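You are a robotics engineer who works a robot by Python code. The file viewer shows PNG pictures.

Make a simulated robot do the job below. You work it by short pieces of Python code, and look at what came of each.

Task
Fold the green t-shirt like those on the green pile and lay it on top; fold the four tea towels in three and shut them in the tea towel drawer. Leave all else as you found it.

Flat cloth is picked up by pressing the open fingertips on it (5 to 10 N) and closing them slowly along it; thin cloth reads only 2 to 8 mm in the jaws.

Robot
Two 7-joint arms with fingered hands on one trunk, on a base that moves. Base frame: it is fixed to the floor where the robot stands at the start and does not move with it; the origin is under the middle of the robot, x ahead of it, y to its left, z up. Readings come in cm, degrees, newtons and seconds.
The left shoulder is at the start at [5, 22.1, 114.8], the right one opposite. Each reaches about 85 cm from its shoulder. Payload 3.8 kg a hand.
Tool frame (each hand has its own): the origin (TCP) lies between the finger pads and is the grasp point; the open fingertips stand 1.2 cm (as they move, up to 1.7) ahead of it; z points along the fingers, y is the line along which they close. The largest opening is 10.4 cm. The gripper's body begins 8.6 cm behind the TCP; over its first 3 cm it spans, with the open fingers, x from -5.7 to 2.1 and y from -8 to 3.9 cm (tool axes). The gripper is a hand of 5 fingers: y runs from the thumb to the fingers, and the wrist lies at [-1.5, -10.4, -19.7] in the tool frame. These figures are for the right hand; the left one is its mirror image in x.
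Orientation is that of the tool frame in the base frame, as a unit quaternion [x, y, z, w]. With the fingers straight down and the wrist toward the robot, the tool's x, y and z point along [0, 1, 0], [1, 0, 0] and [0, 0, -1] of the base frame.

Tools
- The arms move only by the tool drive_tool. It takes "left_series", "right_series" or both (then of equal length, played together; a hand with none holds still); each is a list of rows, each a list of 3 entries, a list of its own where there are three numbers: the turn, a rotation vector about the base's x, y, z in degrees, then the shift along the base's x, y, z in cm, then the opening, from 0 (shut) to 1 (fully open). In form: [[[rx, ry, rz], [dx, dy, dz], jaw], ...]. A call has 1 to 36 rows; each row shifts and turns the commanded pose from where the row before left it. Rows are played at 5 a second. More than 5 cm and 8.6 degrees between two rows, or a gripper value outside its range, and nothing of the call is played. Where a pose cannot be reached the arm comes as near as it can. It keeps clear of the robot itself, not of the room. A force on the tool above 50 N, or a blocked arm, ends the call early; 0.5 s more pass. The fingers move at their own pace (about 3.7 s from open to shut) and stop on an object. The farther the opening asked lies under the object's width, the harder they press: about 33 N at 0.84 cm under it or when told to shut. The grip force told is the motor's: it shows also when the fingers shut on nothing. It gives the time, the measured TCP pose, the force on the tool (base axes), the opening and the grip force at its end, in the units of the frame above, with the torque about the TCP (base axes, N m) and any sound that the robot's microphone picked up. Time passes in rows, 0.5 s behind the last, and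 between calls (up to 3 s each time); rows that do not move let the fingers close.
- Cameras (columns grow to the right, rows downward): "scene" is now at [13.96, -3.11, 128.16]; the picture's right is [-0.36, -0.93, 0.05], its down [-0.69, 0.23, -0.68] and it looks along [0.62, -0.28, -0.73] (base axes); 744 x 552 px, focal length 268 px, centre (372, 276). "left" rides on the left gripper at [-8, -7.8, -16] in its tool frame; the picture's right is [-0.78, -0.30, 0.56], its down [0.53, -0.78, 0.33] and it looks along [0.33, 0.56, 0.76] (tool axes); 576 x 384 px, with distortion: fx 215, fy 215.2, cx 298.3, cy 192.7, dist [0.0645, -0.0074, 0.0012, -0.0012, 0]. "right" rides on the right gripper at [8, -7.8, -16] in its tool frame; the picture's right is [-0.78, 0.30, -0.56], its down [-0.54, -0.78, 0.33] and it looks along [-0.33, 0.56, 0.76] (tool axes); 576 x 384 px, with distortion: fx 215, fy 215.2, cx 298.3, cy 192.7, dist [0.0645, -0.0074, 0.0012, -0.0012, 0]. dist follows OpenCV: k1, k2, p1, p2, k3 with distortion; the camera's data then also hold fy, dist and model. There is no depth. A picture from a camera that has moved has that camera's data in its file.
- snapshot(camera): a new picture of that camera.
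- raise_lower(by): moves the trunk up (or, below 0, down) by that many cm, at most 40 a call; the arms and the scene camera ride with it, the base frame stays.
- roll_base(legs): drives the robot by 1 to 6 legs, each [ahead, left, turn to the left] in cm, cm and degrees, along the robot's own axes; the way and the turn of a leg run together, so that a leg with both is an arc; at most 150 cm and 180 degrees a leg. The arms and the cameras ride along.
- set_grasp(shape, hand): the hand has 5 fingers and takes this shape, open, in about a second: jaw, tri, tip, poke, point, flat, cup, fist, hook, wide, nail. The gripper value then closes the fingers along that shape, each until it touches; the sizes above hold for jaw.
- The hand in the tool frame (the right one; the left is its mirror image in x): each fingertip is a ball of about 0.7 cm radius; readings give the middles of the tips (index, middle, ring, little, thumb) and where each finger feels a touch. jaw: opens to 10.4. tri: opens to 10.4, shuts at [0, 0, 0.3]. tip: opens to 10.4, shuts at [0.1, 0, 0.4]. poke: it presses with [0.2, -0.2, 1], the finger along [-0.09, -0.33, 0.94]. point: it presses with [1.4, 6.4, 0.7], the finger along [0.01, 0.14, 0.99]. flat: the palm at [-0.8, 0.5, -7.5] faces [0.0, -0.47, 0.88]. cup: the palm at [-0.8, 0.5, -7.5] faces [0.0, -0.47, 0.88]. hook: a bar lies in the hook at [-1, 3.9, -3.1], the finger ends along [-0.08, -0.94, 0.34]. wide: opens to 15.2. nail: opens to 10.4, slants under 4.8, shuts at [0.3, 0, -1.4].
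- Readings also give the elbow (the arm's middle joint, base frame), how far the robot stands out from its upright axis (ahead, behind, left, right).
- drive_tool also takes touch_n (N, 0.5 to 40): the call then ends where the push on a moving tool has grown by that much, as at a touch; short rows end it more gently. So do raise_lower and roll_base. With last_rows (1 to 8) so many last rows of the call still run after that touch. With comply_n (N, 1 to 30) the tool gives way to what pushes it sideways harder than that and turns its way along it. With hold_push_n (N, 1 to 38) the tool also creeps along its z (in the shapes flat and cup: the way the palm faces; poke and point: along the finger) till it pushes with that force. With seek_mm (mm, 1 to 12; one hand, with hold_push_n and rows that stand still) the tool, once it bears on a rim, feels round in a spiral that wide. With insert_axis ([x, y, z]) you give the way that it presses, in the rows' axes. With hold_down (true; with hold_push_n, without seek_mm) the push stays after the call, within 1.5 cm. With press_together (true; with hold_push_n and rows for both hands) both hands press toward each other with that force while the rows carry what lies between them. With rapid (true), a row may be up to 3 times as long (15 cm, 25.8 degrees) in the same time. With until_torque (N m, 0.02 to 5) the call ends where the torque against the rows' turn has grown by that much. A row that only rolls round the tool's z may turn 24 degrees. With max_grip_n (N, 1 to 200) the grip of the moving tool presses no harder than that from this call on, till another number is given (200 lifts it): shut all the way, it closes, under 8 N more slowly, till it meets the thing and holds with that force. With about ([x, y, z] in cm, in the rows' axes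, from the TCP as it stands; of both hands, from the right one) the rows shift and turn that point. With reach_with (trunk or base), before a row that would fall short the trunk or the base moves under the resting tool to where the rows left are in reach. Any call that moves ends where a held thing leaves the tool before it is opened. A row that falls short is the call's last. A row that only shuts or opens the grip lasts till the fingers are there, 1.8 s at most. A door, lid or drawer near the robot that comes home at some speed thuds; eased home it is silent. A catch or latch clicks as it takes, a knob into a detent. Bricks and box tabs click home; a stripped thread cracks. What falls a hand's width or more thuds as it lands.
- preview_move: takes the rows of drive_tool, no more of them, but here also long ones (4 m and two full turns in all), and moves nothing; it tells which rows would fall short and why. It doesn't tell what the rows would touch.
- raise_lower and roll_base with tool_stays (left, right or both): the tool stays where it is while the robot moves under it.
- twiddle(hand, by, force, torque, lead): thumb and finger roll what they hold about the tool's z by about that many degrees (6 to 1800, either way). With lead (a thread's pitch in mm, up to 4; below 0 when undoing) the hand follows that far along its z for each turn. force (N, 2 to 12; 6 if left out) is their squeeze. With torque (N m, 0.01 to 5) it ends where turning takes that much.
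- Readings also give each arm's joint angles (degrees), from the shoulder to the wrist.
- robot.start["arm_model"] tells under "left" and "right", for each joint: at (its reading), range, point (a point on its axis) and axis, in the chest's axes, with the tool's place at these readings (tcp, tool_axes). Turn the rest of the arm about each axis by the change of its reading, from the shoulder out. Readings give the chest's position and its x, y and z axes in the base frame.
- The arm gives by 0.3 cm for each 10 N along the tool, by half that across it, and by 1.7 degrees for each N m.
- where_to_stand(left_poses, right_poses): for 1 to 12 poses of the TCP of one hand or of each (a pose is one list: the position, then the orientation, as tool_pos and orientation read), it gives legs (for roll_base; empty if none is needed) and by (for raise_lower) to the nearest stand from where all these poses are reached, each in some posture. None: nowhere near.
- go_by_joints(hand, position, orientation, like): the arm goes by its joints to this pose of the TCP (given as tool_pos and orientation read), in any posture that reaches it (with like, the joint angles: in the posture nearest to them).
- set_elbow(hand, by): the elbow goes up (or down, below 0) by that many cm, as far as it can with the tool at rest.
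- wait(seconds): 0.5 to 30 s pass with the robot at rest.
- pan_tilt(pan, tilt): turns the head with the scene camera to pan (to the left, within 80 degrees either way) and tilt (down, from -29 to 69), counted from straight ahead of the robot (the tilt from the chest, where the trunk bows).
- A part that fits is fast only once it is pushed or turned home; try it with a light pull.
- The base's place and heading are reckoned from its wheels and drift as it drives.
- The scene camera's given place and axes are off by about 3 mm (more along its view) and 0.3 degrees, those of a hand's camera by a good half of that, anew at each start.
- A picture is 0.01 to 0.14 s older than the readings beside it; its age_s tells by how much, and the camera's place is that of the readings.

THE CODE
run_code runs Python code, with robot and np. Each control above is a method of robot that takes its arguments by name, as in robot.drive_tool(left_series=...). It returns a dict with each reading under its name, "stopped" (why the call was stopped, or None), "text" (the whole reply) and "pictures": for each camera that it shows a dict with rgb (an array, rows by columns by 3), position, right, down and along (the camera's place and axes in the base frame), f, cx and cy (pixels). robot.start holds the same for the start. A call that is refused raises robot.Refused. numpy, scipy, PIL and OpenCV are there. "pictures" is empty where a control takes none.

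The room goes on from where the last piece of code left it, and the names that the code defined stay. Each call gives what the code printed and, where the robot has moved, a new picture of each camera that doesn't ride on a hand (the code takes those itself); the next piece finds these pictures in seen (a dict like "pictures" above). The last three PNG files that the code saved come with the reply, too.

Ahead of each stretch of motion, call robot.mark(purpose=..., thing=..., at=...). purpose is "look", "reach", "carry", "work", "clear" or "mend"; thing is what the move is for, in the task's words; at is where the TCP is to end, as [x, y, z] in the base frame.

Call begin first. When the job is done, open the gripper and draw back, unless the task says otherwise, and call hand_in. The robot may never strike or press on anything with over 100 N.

Request:
begin()

```text
The code runs in /workdir/runs/start0.
time_s: 0.0
left_tool_pos: [36.2, -3.66, 81.67]
left_orientation: [0.705, 0.709, -0.002, -0.004]
left_contact_force: [0.0, 0.0, 0.0]
left_ft_torque: [0.0, 0.0, 0.0]
left_width: 10.37
left_grip_force: 0.1
left_shape: jaw
left_fingertips: [[-0.58, 5.82, 0.35], [1.11, 5.89, 0.47], [2.83, 6.04, 0.01], [4.31, 5.63, -1.83], [-0.02, -5.9, 0.2]]
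left_joint angles: [14.5, 4.4, -52.9, 123.4, -21.7, -100.6, 45.9]
left_elbow: [10.1, 22.0, 85.9]
right_tool_pos: [38.24, -43.26, 87.03]
right_orientation: [0.706, 0.708, 0.002, 0.0]
right_contact_force: [0.0, 0.0, 0.0]
right_ft_torque: [0.0, 0.0, 0.0]
right_width: 10.37
right_grip_force: 0.1
right_shape: jaw
right_fingertips: [[0.61, 5.83, 0.3], [-1.04, 5.89, 0.44], [-2.84, 5.9, -0.01], [-4.26, 5.72, -1.9], [0.03, -5.97, 0.27]]
right_joint angles: [12.8, 127.9, -44.8, 127.0, 44.7, -7.7, 71.5]
right_elbow: [5.71, -46.38, 131.21]
trunk travel left (down, up): [-22.6, 23.0]
robot x, y, heading: [0.12, 0.2, -0.1]
stands out: [46.0, 32.0, 30.0, 53.0]
chest position: [1.08, -0.03, 115.33]
chest axes: [[0.9902, 0.0, -0.1399], [0.0, 1.0, 0.0001], [0.1399, -0.0001, 0.9902]]
head pan, tilt: [-21.3, 39.4]
at 0 s; pictures: scene
```

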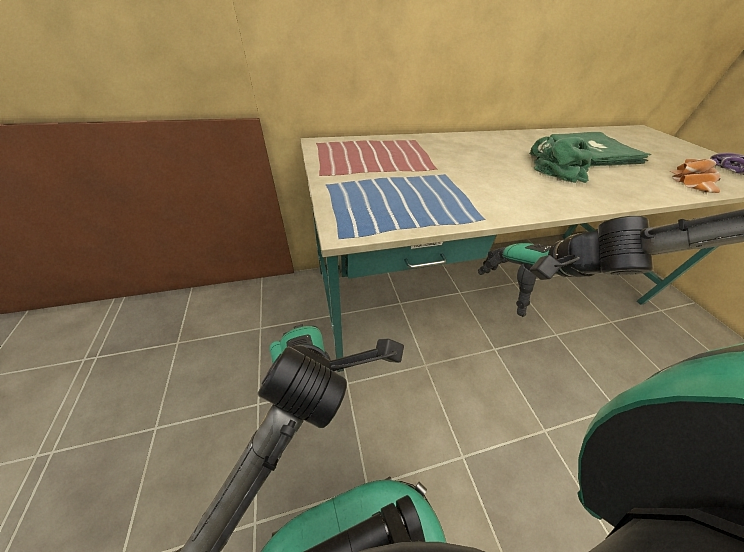

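```python
import numpy as np, cv2
from PIL import Image
print(robot.start.keys())
for k,v in robot.start.items():
    if k not in ('pictures','text'): print(k, v)
p=robot.start['pictures']['scene']
print({k:v for k,v in p.items() if k!='rgb'})
im=Image.fromarray(p['rgb'])
im.crop((280,100,744,330)).resize((1856,920),Image.LANCZOS).save('a.png')
print([m for m in dir(robot) if not m.startswith('_')])
```

```text
dict_keys(['stopped', 'text', 'time_s', 'left_tool_pos', 'left_orientation', 'left_contact_force', 'left_ft_torque', 'left_width', 'left_grip_force', 'left_shape', 'left_fingertips', 'left_joint angles', 'left_elbow', 'right_tool_pos', 'right_orientation', 'right_contact_force', 'right_ft_torque', 'right_width', 'right_grip_force', 'right_shape', 'right_fingertips', 'right_joint angles', 'right_elbow', 'trunk travel left (down, up)', 'robot x, y, heading', 'stands out', 'chest position', 'chest axes', 'head pan, tilt', 'pictures', 'arm_model'])
stopped None
time_s 0.0
left_tool_pos [36.2, -3.66, 81.67]
left_orientation [0.705, 0.709, -0.002, -0.004]
left_contact_force [0.0, 0.0, 0.0]
left_ft_torque [0.0, 0.0, 0.0]
left_width 10.37
left_grip_force 0.1
left_shape jaw
left_fingertips [[-0.58, 5.82, 0.35], [1.11, 5.89, 0.47], [2.83, 6.04, 0.01], [4.31, 5.63, -1.83], [-0.02, -5.9, 0.2]]
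left_joint angles [14.5, 4.4, -52.9, 123.4, -21.7, -100.6, 45.9]
left_elbow [10.1, 22.0, 85.9]
right_tool_pos [38.24, -43.26, 87.03]
right_orientation [0.706, 0.708, 0.002, 0.0]
right_contact_force [0.0, 0.0, 0.0]
right_ft_torque [0.0, 0.0, 0.0]
right_width 10.37
right_grip_force 0.1
right_shape jaw
right_fingertips [[0.61, 5.83, 0.3], [-1.04, 5.89, 0.44], [-2.84, 5.9, -0.01], [-4.26, 5.72, -1.9], [0.03, -5.97, 0.27]]
right_joint angles [12.8, 127.9, -44.8, 127.0, 44.7, -7.7, 71.5]
right_elbow [5.71, -46.38, 131.21]
trunk travel left (down, up) [-22.6, 23.0]
robot x, y, heading [0.12, 0.2, -0.1]
stands out [46.0, 32.0, 30.0, 53.0]
chest position [1.08, -0.03, 115.33]
chest axes [[0.9902, 0.0, -0.1399], [0.0, 1.0, 0.0001], [0.1399, -0.0001, 0.9902]]
head pan, tilt [-21.3, 39.4]
arm_model {'left': {'at': [14.5, 4.37, -52.93, 123.38, -21.7, -100.58, 45.94], 'range': [[-66.0, 170.0], [-23.0, 147.0], [-147.0, 147.0], [2.0, 144.0], [-164.0, 164.0], [-115.0, 115.0], [-172.0, 172.0]], 'point': [[3.98, 15.22, 0.02], [3.98, 22.12, 0.02], [6.17, 22.79, -8.44], [13.05, 21.99, -27.89], [18.44, 13.47, -23.75], [26.53, -2.28, -10.18], [30.39, -2.24, -14.1]], 'axis': [[0.0, -1.0, 0.0001], [0.9681, 0.0, 0.2505], [-0.2498, -0.076, 0.9653], [-0.761, -0.601, -0.2443], [-0.3625, 0.7061, -0.6082], [-0.5082, -0.6968, -0.5062], [-0.7015, -0.0061, 0.7127]], 'slides': [False, False, False, False, False, False, False], 'tcp': [39.48, -3.65, -28.37], 'tool_axes': [[-0.0057, 1.0, 0.003], [0.9913, 0.0053, 0.1313], [0.1313, 0.0037, -0.9913]]}, 'right': {'at': [12.83, 127.85, -44.79, 126.99, 44.71, -7.65, 71.49], 'range': [[-66.0, 170.0], [-23.0, 147.0], [-147.0, 147.0], [2.0, 144.0], [-164.0, 164.0], [-115.0, 115.0], [-172.0, 172.0]], 'point': [[3.98, -15.19, 0.03], [3.98, -22.1, 0.03], [2.78, -29.01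, 5.27], [2.41, -46.43, 16.36], [11.24, -47.71, 10.09], [27.6, -44.81, -4.79], [31.5, -44.8, -8.66]], 'axis': [[0.0, -1.0, 0.0001], [-0.975, 0.0, -0.2222], [-0.1364, -0.7895, 0.5984], [0.5624, 0.4355, 0.7029], [0.7335, 0.1296, -0.6672], [0.6682, -0.3172, 0.6729], [0.7104, 0.0034, -0.7038]], 'slides': [False, False, False, False, False, False, False], 'tcp': [40.76, -43.24, -22.81], 'tool_axes': [[-0.0026, 1.0, 0.0022], [0.9896, 0.0022, 0.1438], [0.1438, 0.0025, -0.9896]]}}
{'position': array([ 13.96,  -3.11, 128.16]), 'right': array([-0.3589, -0.932 ,  0.0506]), 'down': array([-0.6937,  0.2301, -0.6825]), 'along': array([ 0.6244, -0.2801, -0.7292]), 'f': 268.0, 'cx': 372.0, 'cy': 276.0, 'age_s': 0.039}
['Refused', 'start']
at 0 s; pictures: a.png
```

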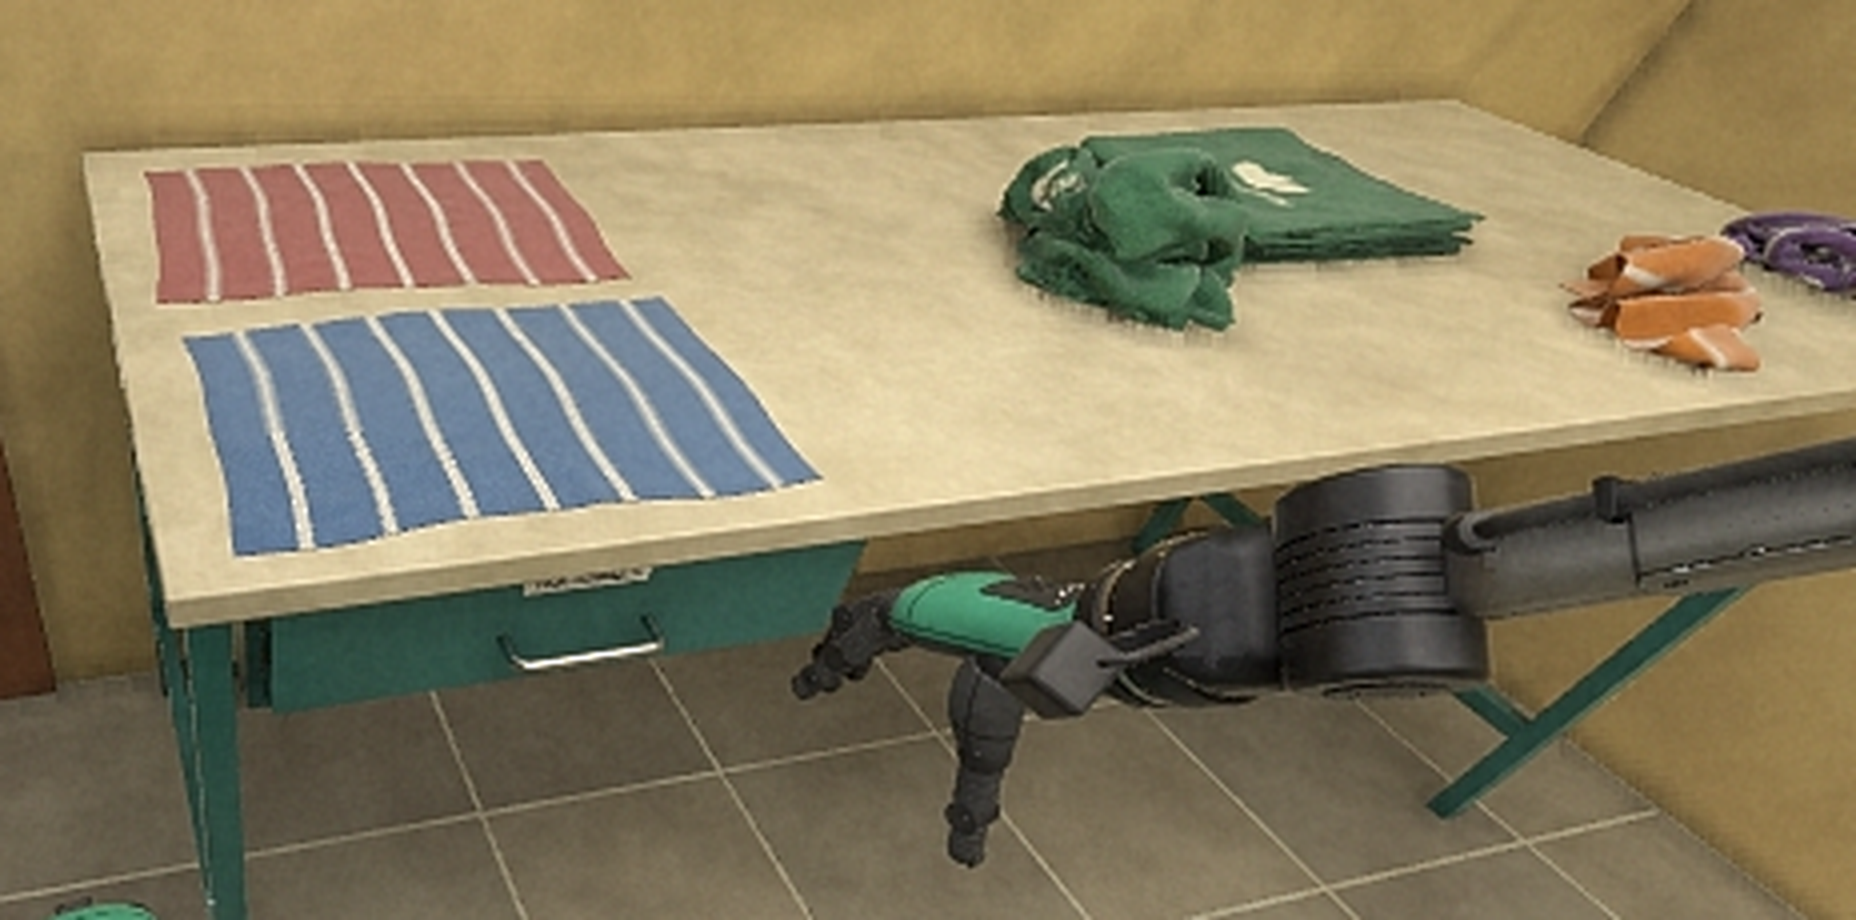

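```python
from scipy.spatial.transform import Rotation as R
def ray(p,u,v):
    if 'dist' in p and p['dist'] is not None:
        K=np.array([[p['f'],0,p['cx']],[0,p.get('fy',p['f']),p['cy']],[0,0,1.]])
        x,y=cv2.undistortPoints(np.array([[[u,v]]],float),K,np.array(p['dist'],float))[0,0]
    else:
        x,y=(u-p['cx'])/p['f'],(v-p['cy'])/p['f']
    d=np.array(p['along'])+x*np.array(p['right'])+y*np.array(p['down'])
    return np.array(p['position'],float),d/np.linalg.norm(d)
def onz(p,u,v,z):
    o,d=ray(p,u,v); return o+d*(z-o[2])/d[2]
def proj(p,P):
    P=np.atleast_2d(np.array(P,float))-np.array(p['position'])
    c=np.stack([P@np.array(p['right']),P@np.array(p['down']),P@np.array(p['along'])],-1)
    x=c[:,0]/c[:,2]; y=c[:,1]/c[:,2]
    if 'dist' in p and p['dist'] is not None:
        k1,k2,p1,p2,k3=p['dist']; r2=x*x+y*y; f=1+k1*r2+k2*r2*r2+k3*r2**3
        x,y=x*f+2*p1*x*y+p2*(r2+2*x*x), y*f+p1*(r2+2*y*y)+2*p2*x*y
    return np.stack([p['cx']+p['f']*x,p['cy']+p.get('fy',p['f'])*y],-1)
def tri(obs):
    A=np.zeros((3,3));b=np.zeros(3)
    for p,u,v in obs:
        o,d=ray(p,u,v);M=np.eye(3)-np.outer(d,d);A+=M;b+=M@o
    X=np.linalg.solve(A,b)
    return X,[float(np.linalg.norm(np.cross(X-ray(*ob)[0],ray(*ob)[1]))) for ob in obs]
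def crop(p,box,s,name):
    Image.fromarray(p['rgb']).crop(box).resize((int((box[2]-box[0])*s),int((box[3]-box[1])*s)),Image.LANCZOS).save(name)
P0=robot.start['pictures']['scene']
for z in (70,72,75,78,80):
    print(z,[onz(P0,u,v,z).round(1) for u,v in [(301,138),(322,250),(645,125),(744,198)]])
print('floor',[onz(P0,u,v,0).round(1) for u,v in [(293,271),(0,313),(639,303),(672,284)]])
robot.mark(purpose='look',thing='table with the laundry',at=[38.2,-43.3,87])
r=robot.pan_tilt(pan=-52,tilt=28)
print(r['text'])
```

```text
70 [array([174. , -25.7,  70. ]), array([ 79.6, -14.2,  70. ]), array([ 142.9, -272.8,   70. ]), array([  55.4, -210.4,   70. ])]
72 [array([168.5, -24.9,  72. ]), array([ 77.3, -13.8,  72. ]), array([ 138.4, -263.5,   72. ]), array([  54. , -203.3,   72. ])]
75 [array([160.3, -23.7,  75. ]), array([ 73.9, -13.3,  75. ]), array([ 131.8, -249.6,   75. ]), array([  51.9, -192.6,   75. ])]
78 [array([152. , -22.6,  78. ]), array([ 70.6, -12.7,  78. ]), array([ 125.1, -235.7,   78. ]), array([  49.7, -181.9,   78. ])]
80 [array([146.5, -21.8,  80. ]), array([ 68.3, -12.3,  80. ]), array([ 120.7, -226.4,   80. ]), array([  48.3, -174.8,   80. ])]
floor [array([144.2,  -4.8,   0. ]), array([161.2, 146.8,   0. ]), array([  47.7, -206.3,    0. ]), array([  51.3, -246.6,    0. ])]
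time_s: 1.4
left_tool_pos: [36.2, -3.66, 81.67]
left_orientation: [0.705, 0.709, -0.002, -0.004]
left_contact_force: [-0.1, 0.0, 0.0]
left_ft_torque: [0.0, -0.02, 0.0]
left_width: 10.37
left_grip_force: 0.1
left_shape: jaw
left_fingertips: [[-0.58, 5.82, 0.35], [1.11, 5.89, 0.47], [2.83, 6.04, 0.01], [4.31, 5.63, -1.83], [-0.02, -5.9, 0.2]]
left_joint angles: [14.5, 4.4, -52.9, 123.4, -21.7, -100.6, 45.9]
left_elbow: [10.1, 22.0, 85.9]
right_tool_pos: [38.24, -43.26, 87.03]
right_orientation: [0.706, 0.708, 0.002, 0.0]
right_contact_force: [-0.1, 0.3, 0.0]
right_ft_torque: [-0.04, -0.01, -0.02]
right_width: 10.37
right_grip_force: 0.0
right_shape: jaw
right_fingertips: [[0.61, 5.83, 0.3], [-1.04, 5.89, 0.44], [-2.84, 5.9, -0.01], [-4.26, 5.72, -1.9], [0.03, -5.97, 0.27]]
right_joint angles: [12.8, 127.9, -44.8, 127.0, 44.7, -7.7, 71.5]
right_elbow: [5.71, -46.38, 131.21]
trunk travel left (down, up): [-22.6, 23.0]
robot x, y, heading: [0.12, 0.2, -0.1]
stands out: [46.0, 32.0, 30.0, 53.0]
chest position: [1.08, -0.03, 115.33]
chest axes: [[0.9902, 0.0, -0.1399], [0.0, 1.0, 0.0001], [0.1399, -0.0001, 0.9902]]
head pan, tilt: [-52.0, 28.0]
at 1 s; pictures: scene
```

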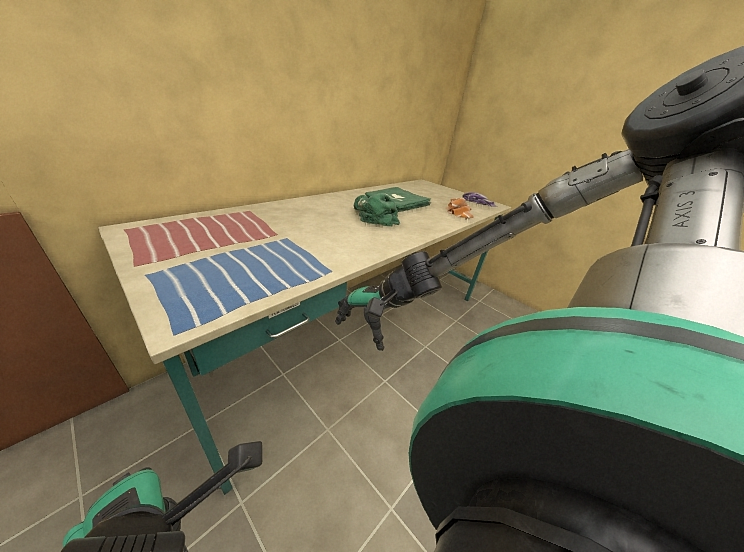

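```python
P1=seen['scene']
print({k:v for k,v in P1.items() if k!='rgb'})
crop(P1,(80,160,530,510),4,'a.png')
print('foot',onz(P1,227,492,0),onz(P1,467,300,0))
for z in (72,75,78,80):
    print(z,[onz(P1,u,v,z).round(1) for u,v in [(99,227),(153,359),(424,180),(513,209)]])
L0=robot.snapshot(camera='left')['pictures']['left']; R0=robot.snapshot(camera='right')['pictures']['right']
Image.fromarray(np.vstack([L0['rgb'],R0['rgb']])).resize((1152,1536),Image.LANCZOS).save('b.png')
print({k:v for k,v in R0.items() if k!='rgb'})
```

```text
{'position': array([ 11.88,  -7.21, 130.24]), 'right': array([-0.7806, -0.6152,  0.1102]), 'down': array([-0.4092,  0.3698, -0.8342]), 'along': array([ 0.4725, -0.6963, -0.5404]), 'f': 268.0, 'cx': 372.0, 'cy': 276.0, 'age_s': 0.038}
foot [ 69.71753337 -13.90454196   0.        ] [  47.86301924 -206.45807473    0.        ]
72 [array([168.2, -23.2,  72. ]), array([ 76.3, -12.4,  72. ]), array([ 135.6, -258. ,   72. ]), array([  46.8, -243.8,   72. ])]
75 [array([160.2, -22.4,  75. ]), array([ 73. , -12.1,  75. ]), array([ 129.2, -245.1,   75. ]), array([  45. , -231.6,   75. ])]
78 [array([152.1, -21.5,  78. ]), array([ 69.7, -11.9,  78. ]), array([ 122.8, -232.1,   78. ]), array([  43.2, -219.4,   78. ])]
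80 [array([146.7, -21. ,  80. ]), array([ 67.5, -11.7,  80. ]), array([ 118.6, -223.5,   80. ]), array([  42. , -211.3,   80. ])]
{'position': array([ 30.31, -35.3 , 102.96]), 'right': array([ 0.295, -0.777,  0.556]), 'down': array([-0.774 , -0.5356, -0.3378]), 'along': array([ 0.5602, -0.3307, -0.7595]), 'f': 215.0, 'cx': 298.3, 'cy': 192.7, 'fy': 215.2, 'dist': array([ 0.0645, -0.0074,  0.0012, -0.0012,  0.    ]), 'model': 'radial', 'age_s': 0.037}
at 1 s; pictures: a.png, b.png
```

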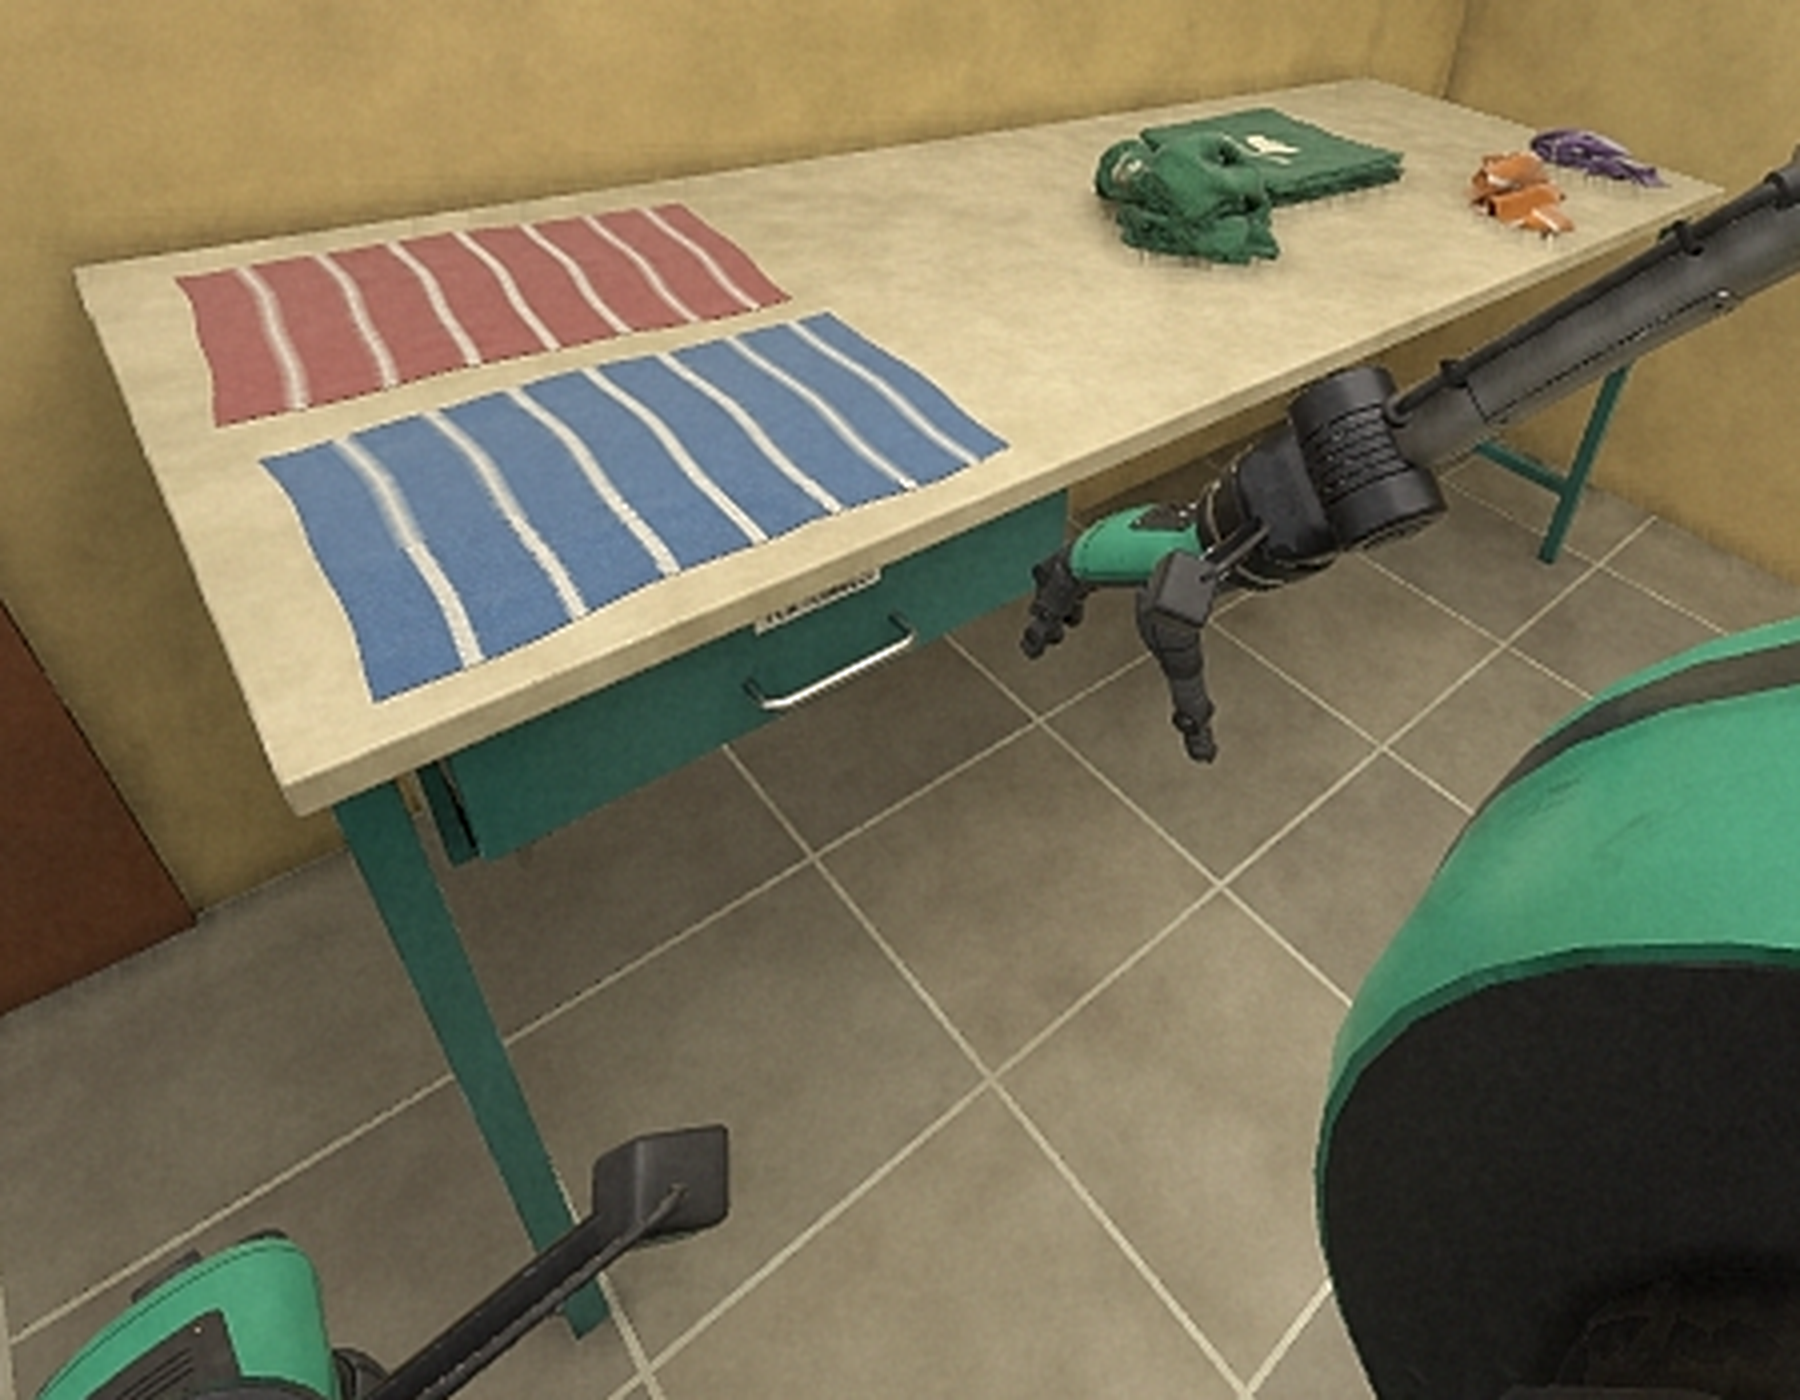

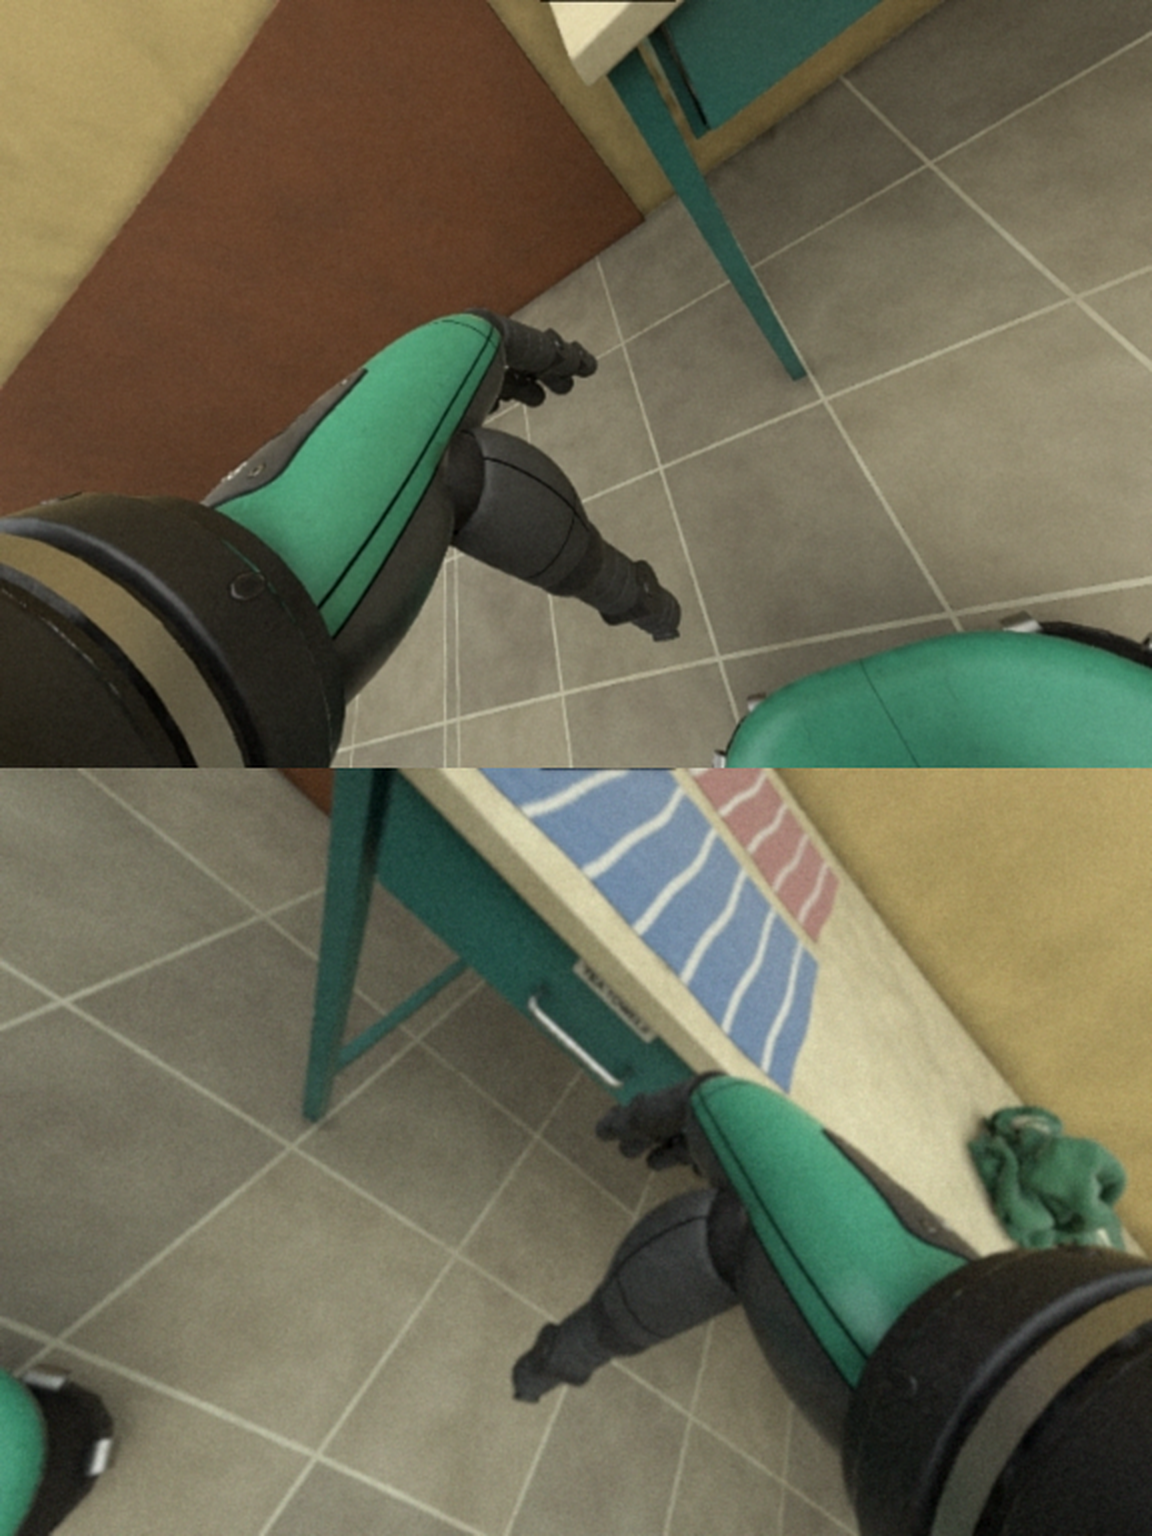

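```python
crop(L0,(250,0,450,100),8,'a.png'); crop(R0,(220,0,440,200),6,'b.png'); crop(P0,(300,190,520,300),7,'c.png')
def c1(u,v): return (80+u/4,160+v/4)
def c0(u,v): return (280+u/4,100+v/4)
print('corner',tri([(P0,*c0(168,601)),(P1,*c1(284,786)),(L0,289,29)]))
print('blue near right',tri([(P0,*c0(822,479)),(P1,*c1(1010,446)),(R0,789/2,(1093-768)/2)]))
print('blue far right',tri([(P0,*c0(663,297)),(P1,*c1(828,312)),(R0,818/2,(963-768)/2)]))
print('handle L',tri([(P0,*c0(522,665)),(P1,*c1(768,707)),(R0,533/2,(1003-768)/2)]))
print('handle R',tri([(P0,*c0(660,646)),(P1,*c1(912,638)),(R0,617/2,(1084-768)/2)]))
```

```text
corner (array([ 67.91127946, -12.07514282,  80.37966937]), [0.18251548319337024, 0.4728493352321131, 0.30866046282208137])
blue near right (array([ 61.79685096, -58.87854132,  84.55838094]), [0.13242375550983398, 0.2022078265855619, 0.0736790792071051])
blue far right (array([ 91.17927027, -63.89761107,  83.54997898]), [0.22029248581964203, 0.21929970473781865, 0.06745213441488647])
handle L (array([ 61.8097081 , -36.29387928,  73.10374912]), [0.5680803096815252, 0.6222013038495536, 0.6633519345684283])
handle R (array([ 59.66300254, -46.99897536,  73.77728274]), [0.38093020861952925, 0.3585594092480941, 0.5407891820013443])
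at 1 s; pictures: a.png, b.png, c.png
```

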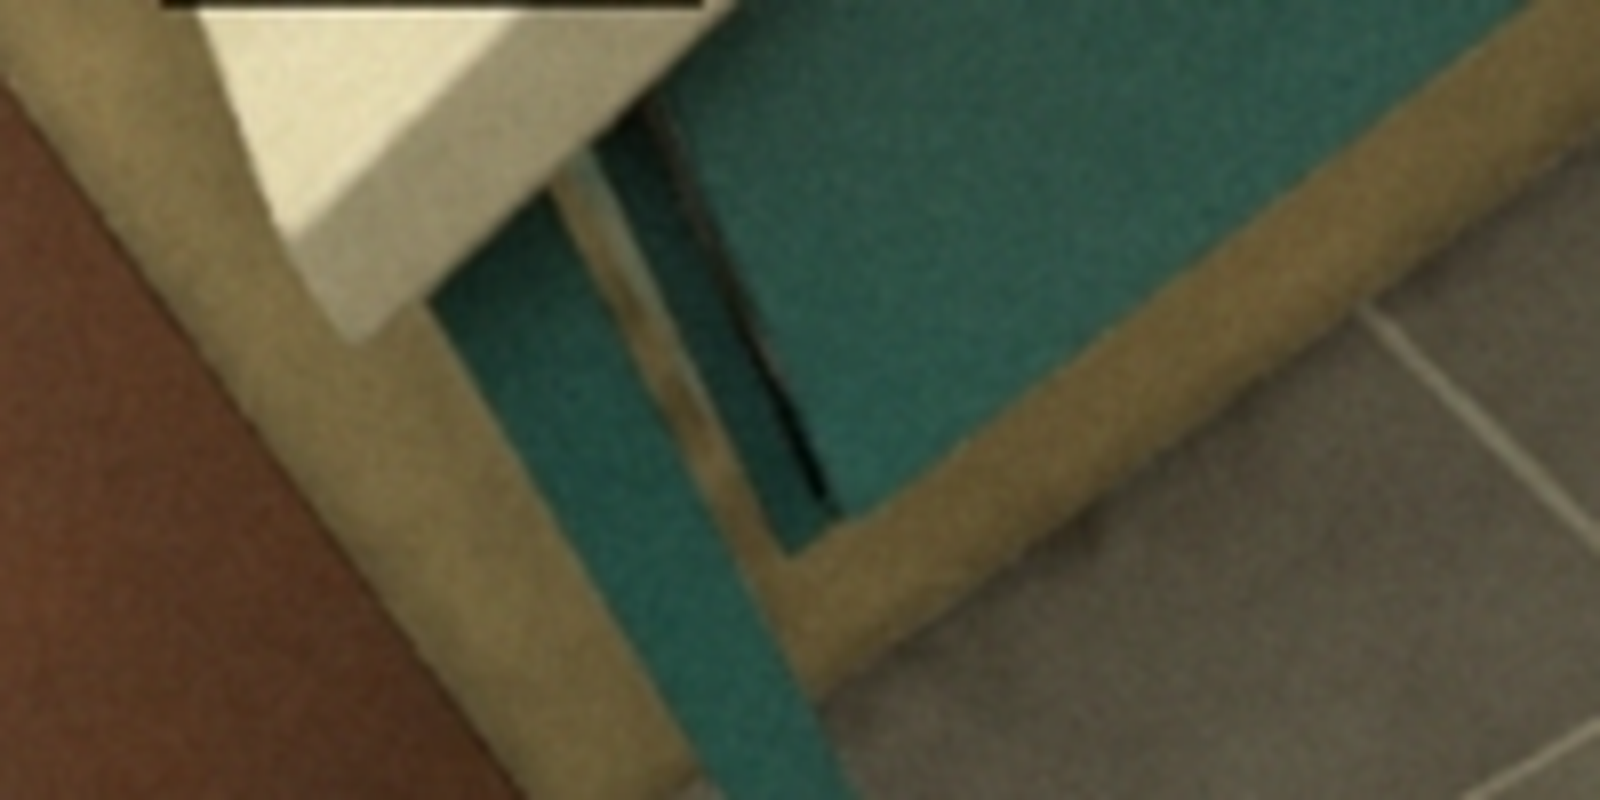

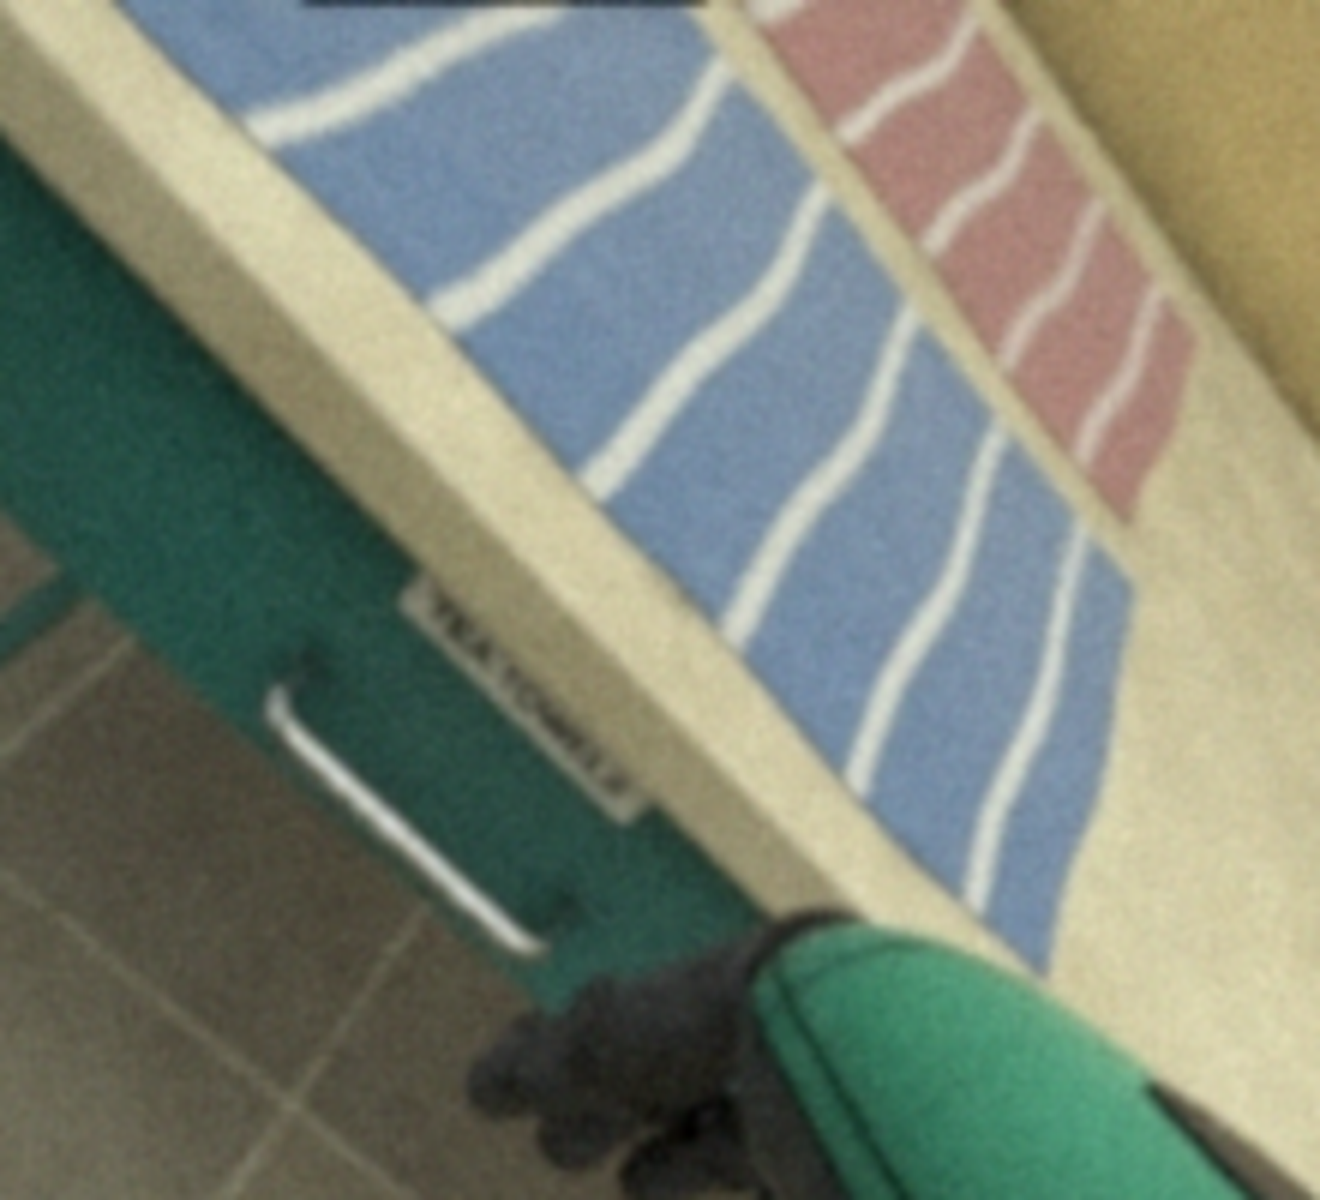

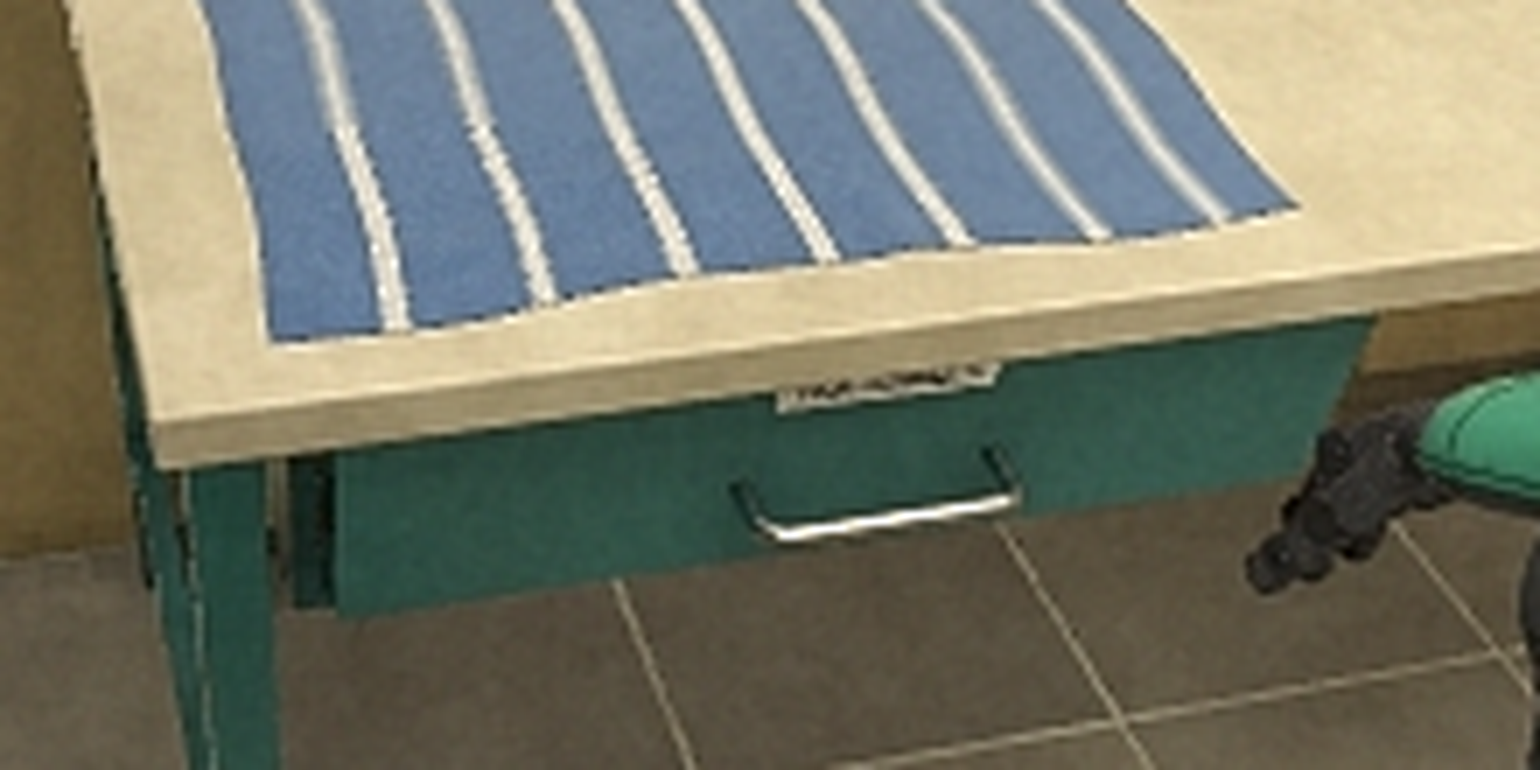

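```python
print('corner',tri([(P0,300+155/7,190+424/7),(P1,*c1(284,786)),(L0,250+290/8,245/8)]))
print('corner bottom',tri([(P0,300+160/7,190+470/7),(P1,*c1(298,816)),(L0,250+352/8,348/8)]))
print('drawer bl',tri([(P0,300+338/7,190+620/7),(P1,*c1(484,861)),(L0,250+845/8,522/8)]))
print('foot',tri([(P1,*c1(580,1340)),(L0,398,190),(R0,157,177)]))
print('stripe2',tri([(P0,300+545/7,190+303/7),(P1,*c1(580,615)),(R0,220+258/6,135/6)]))
print('stripe3',tri([(P0,300+685/7,190+274/7),(P1,*c1(672,573)),(R0,220+440/6,318/6)]))
print('stripe4',tri([(P0,300+826/7,190+261/7),(P1,*c1(760,541)),(R0,220+590/6,490/6)]))
print('label bl',tri([(P0,300+777/7,190+414/7),(P1,*c1(757,635)),(R0,220+402/6,603/6)]))
print('label br',tri([(P0,300+995/7,190+384/7),(P1,*c1(880,578)),(R0,220+625/6,825/6)]))
def topview(p,z,org,ang,xr,yr,s=8):
    # picture: up = table-forward (a), right = table-right(-b); a,b in a frame at org turned by ang
    ca,sa=np.cos(np.radians(ang)),np.sin(np.radians(ang))
    a=np.arange(xr[1],xr[0],-1/s); b=np.arange(yr[1],yr[0],-1/s)
    B,A=np.meshgrid(b,a)
    X=org[0]+ca*A-sa*B; Y=org[1]+sa*A+ca*B
    P=np.stack([X,Y,np.full_like(X,z)],-1).reshape(-1,3)
    uv=proj(p,P).reshape(A.shape+(2,)).astype(np.float32)
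    dep=((P-p['position'])@p['along']).reshape(A.shape)
    uv[dep<1]=-10
    return cv2.remap(p['rgb'],uv[...,0]-0.5,uv[...,1]-0.5,cv2.INTER_CUBIC)
def grid(im,xr,yr,s,step=10):
    im=im.copy(); ov=im.copy()
    for a in range(int(np.ceil(xr[0]/step))*step,int(xr[1])+1,step):
        y=int((xr[1]-a)*s); cv2.line(ov,(0,y),(im.shape[1],y),(0,0,255),1); cv2.putText(im,str(a),(2,y-2),0,0.5,(255,0,0),1);cv2.putText(ov,str(a),(2,y-2),0,0.5,(255,0,0),1)
    for b in range(int(np.ceil(yr[0]/step))*step,int(yr[1])+1,step):
        x=int((yr[1]-b)*s); cv2.line(ov,(x,0),(x,im.shape[0]),(0,0,255),1); cv2.putText(im,str(b),(x+2,14),0,0.5,(255,0,0),1);cv2.putText(ov,str(b),(x+2,14),0,0.5,(255,0,0),1)
    return cv2.addWeighted(im,0.7,ov,0.3,0)
xr,yr=(-10,90),(-215,10)
Image.fromarray(np.vstack([grid(topview(p,82,(66,-11.8),-7.2,xr,yr,7),xr,yr,7) for p in (P0,P1)])).save('a.png')
```

```text
corner (array([ 67.24937065, -11.8745586 ,  80.86982508]), [0.29172161913608313, 0.350960986743777, 0.06822382074110553])
corner bottom (array([ 66.81909892, -11.79999949,  78.9220658 ]), [0.2852948168810776, 0.34559019105339217, 0.06959716432850468])
drawer bl (array([ 67.20915462, -18.79664097,  67.71560653]), [0.3340003928243755, 0.381432313121876, 0.1081686411418831])
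foot (array([ 75.00024434, -13.74854802, -12.61007124]), [0.22949482528519907, 0.5489462561364599, 0.5039450292611435])
stripe2 (array([ 68.35308452, -28.10319444,  82.23781825]), [0.3343499053485449, 0.36283306730149395, 0.4591940052942854])
stripe3 (array([ 68.09380549, -34.11226628,  82.40456622]), [0.26605581859996913, 0.3871089448698473, 0.42226668387504007])
stripe4 (array([ 66.92576247, -39.94538376,  82.58403917]), [0.23776731729313685, 0.3501715650662115, 0.37813204872633444])
label bl (array([ 64.74312774, -37.56964136,  76.91272328]), [0.340225677751324, 0.3918452643960626, 0.5509887227049944])
label br (array([ 62.93158054, -46.921555  ,  77.59715413]), [0.33318936737505306, 0.36435637618634475, 0.4155839232646825])
at 1 s; pictures: a.png
```

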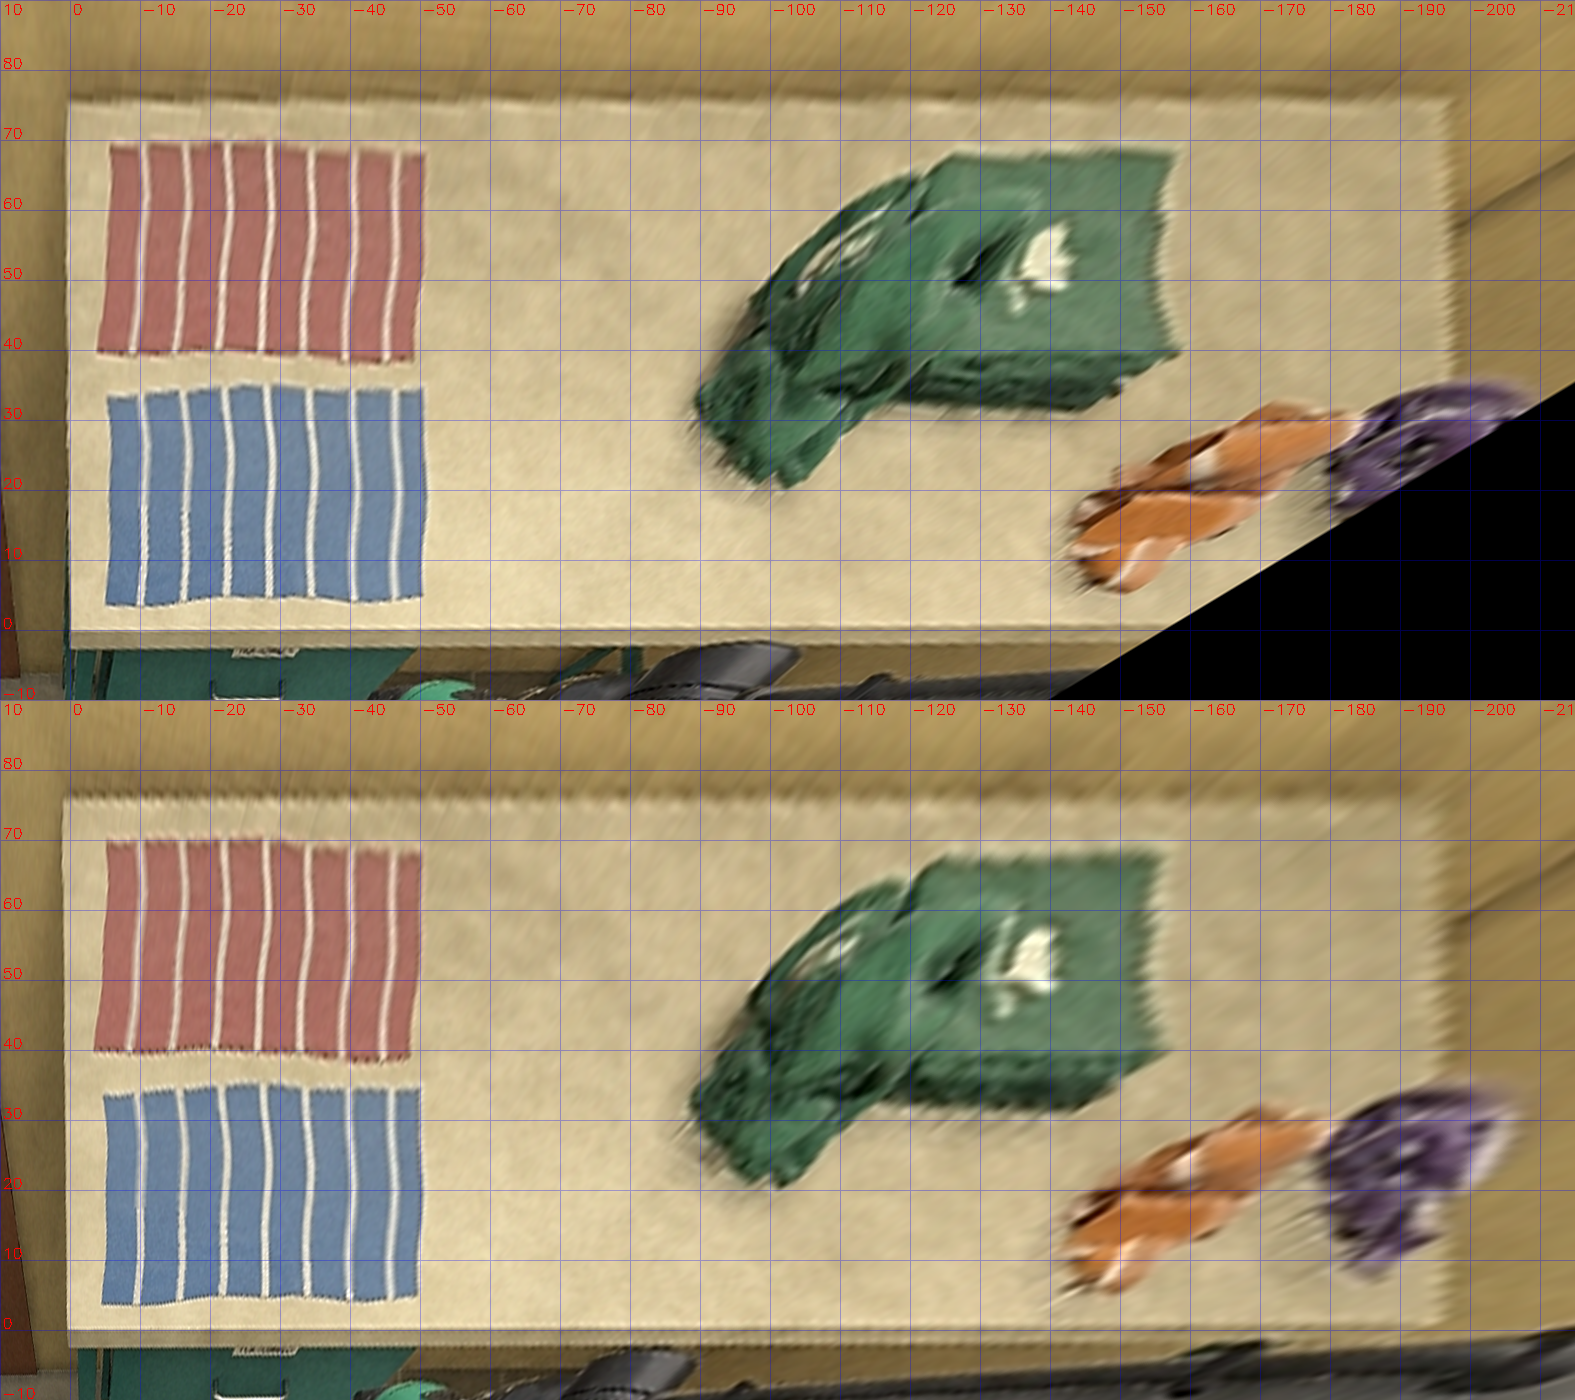

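```python
xr,yr=(0,130),(-90,50)
ims=[grid(topview(p,0,(0,0),0,xr,yr,6),xr,yr,6) for p in (P0,P1,L0,R0)]
Image.fromarray(np.vstack([np.hstack(ims[:2]),np.hstack(ims[2:])])).save('a.png')
print(onz(P1,*c1(580,1340),0),onz(L0,398,190,0),onz(R0,157,177,0))
```

```text
[ 69.38573792 -12.96491618   0.        ] [ 69.26562825 -13.78125752   0.        ] [ 70.59945152 -15.99430592   0.        ]
at 1 s; pictures: a.png
```

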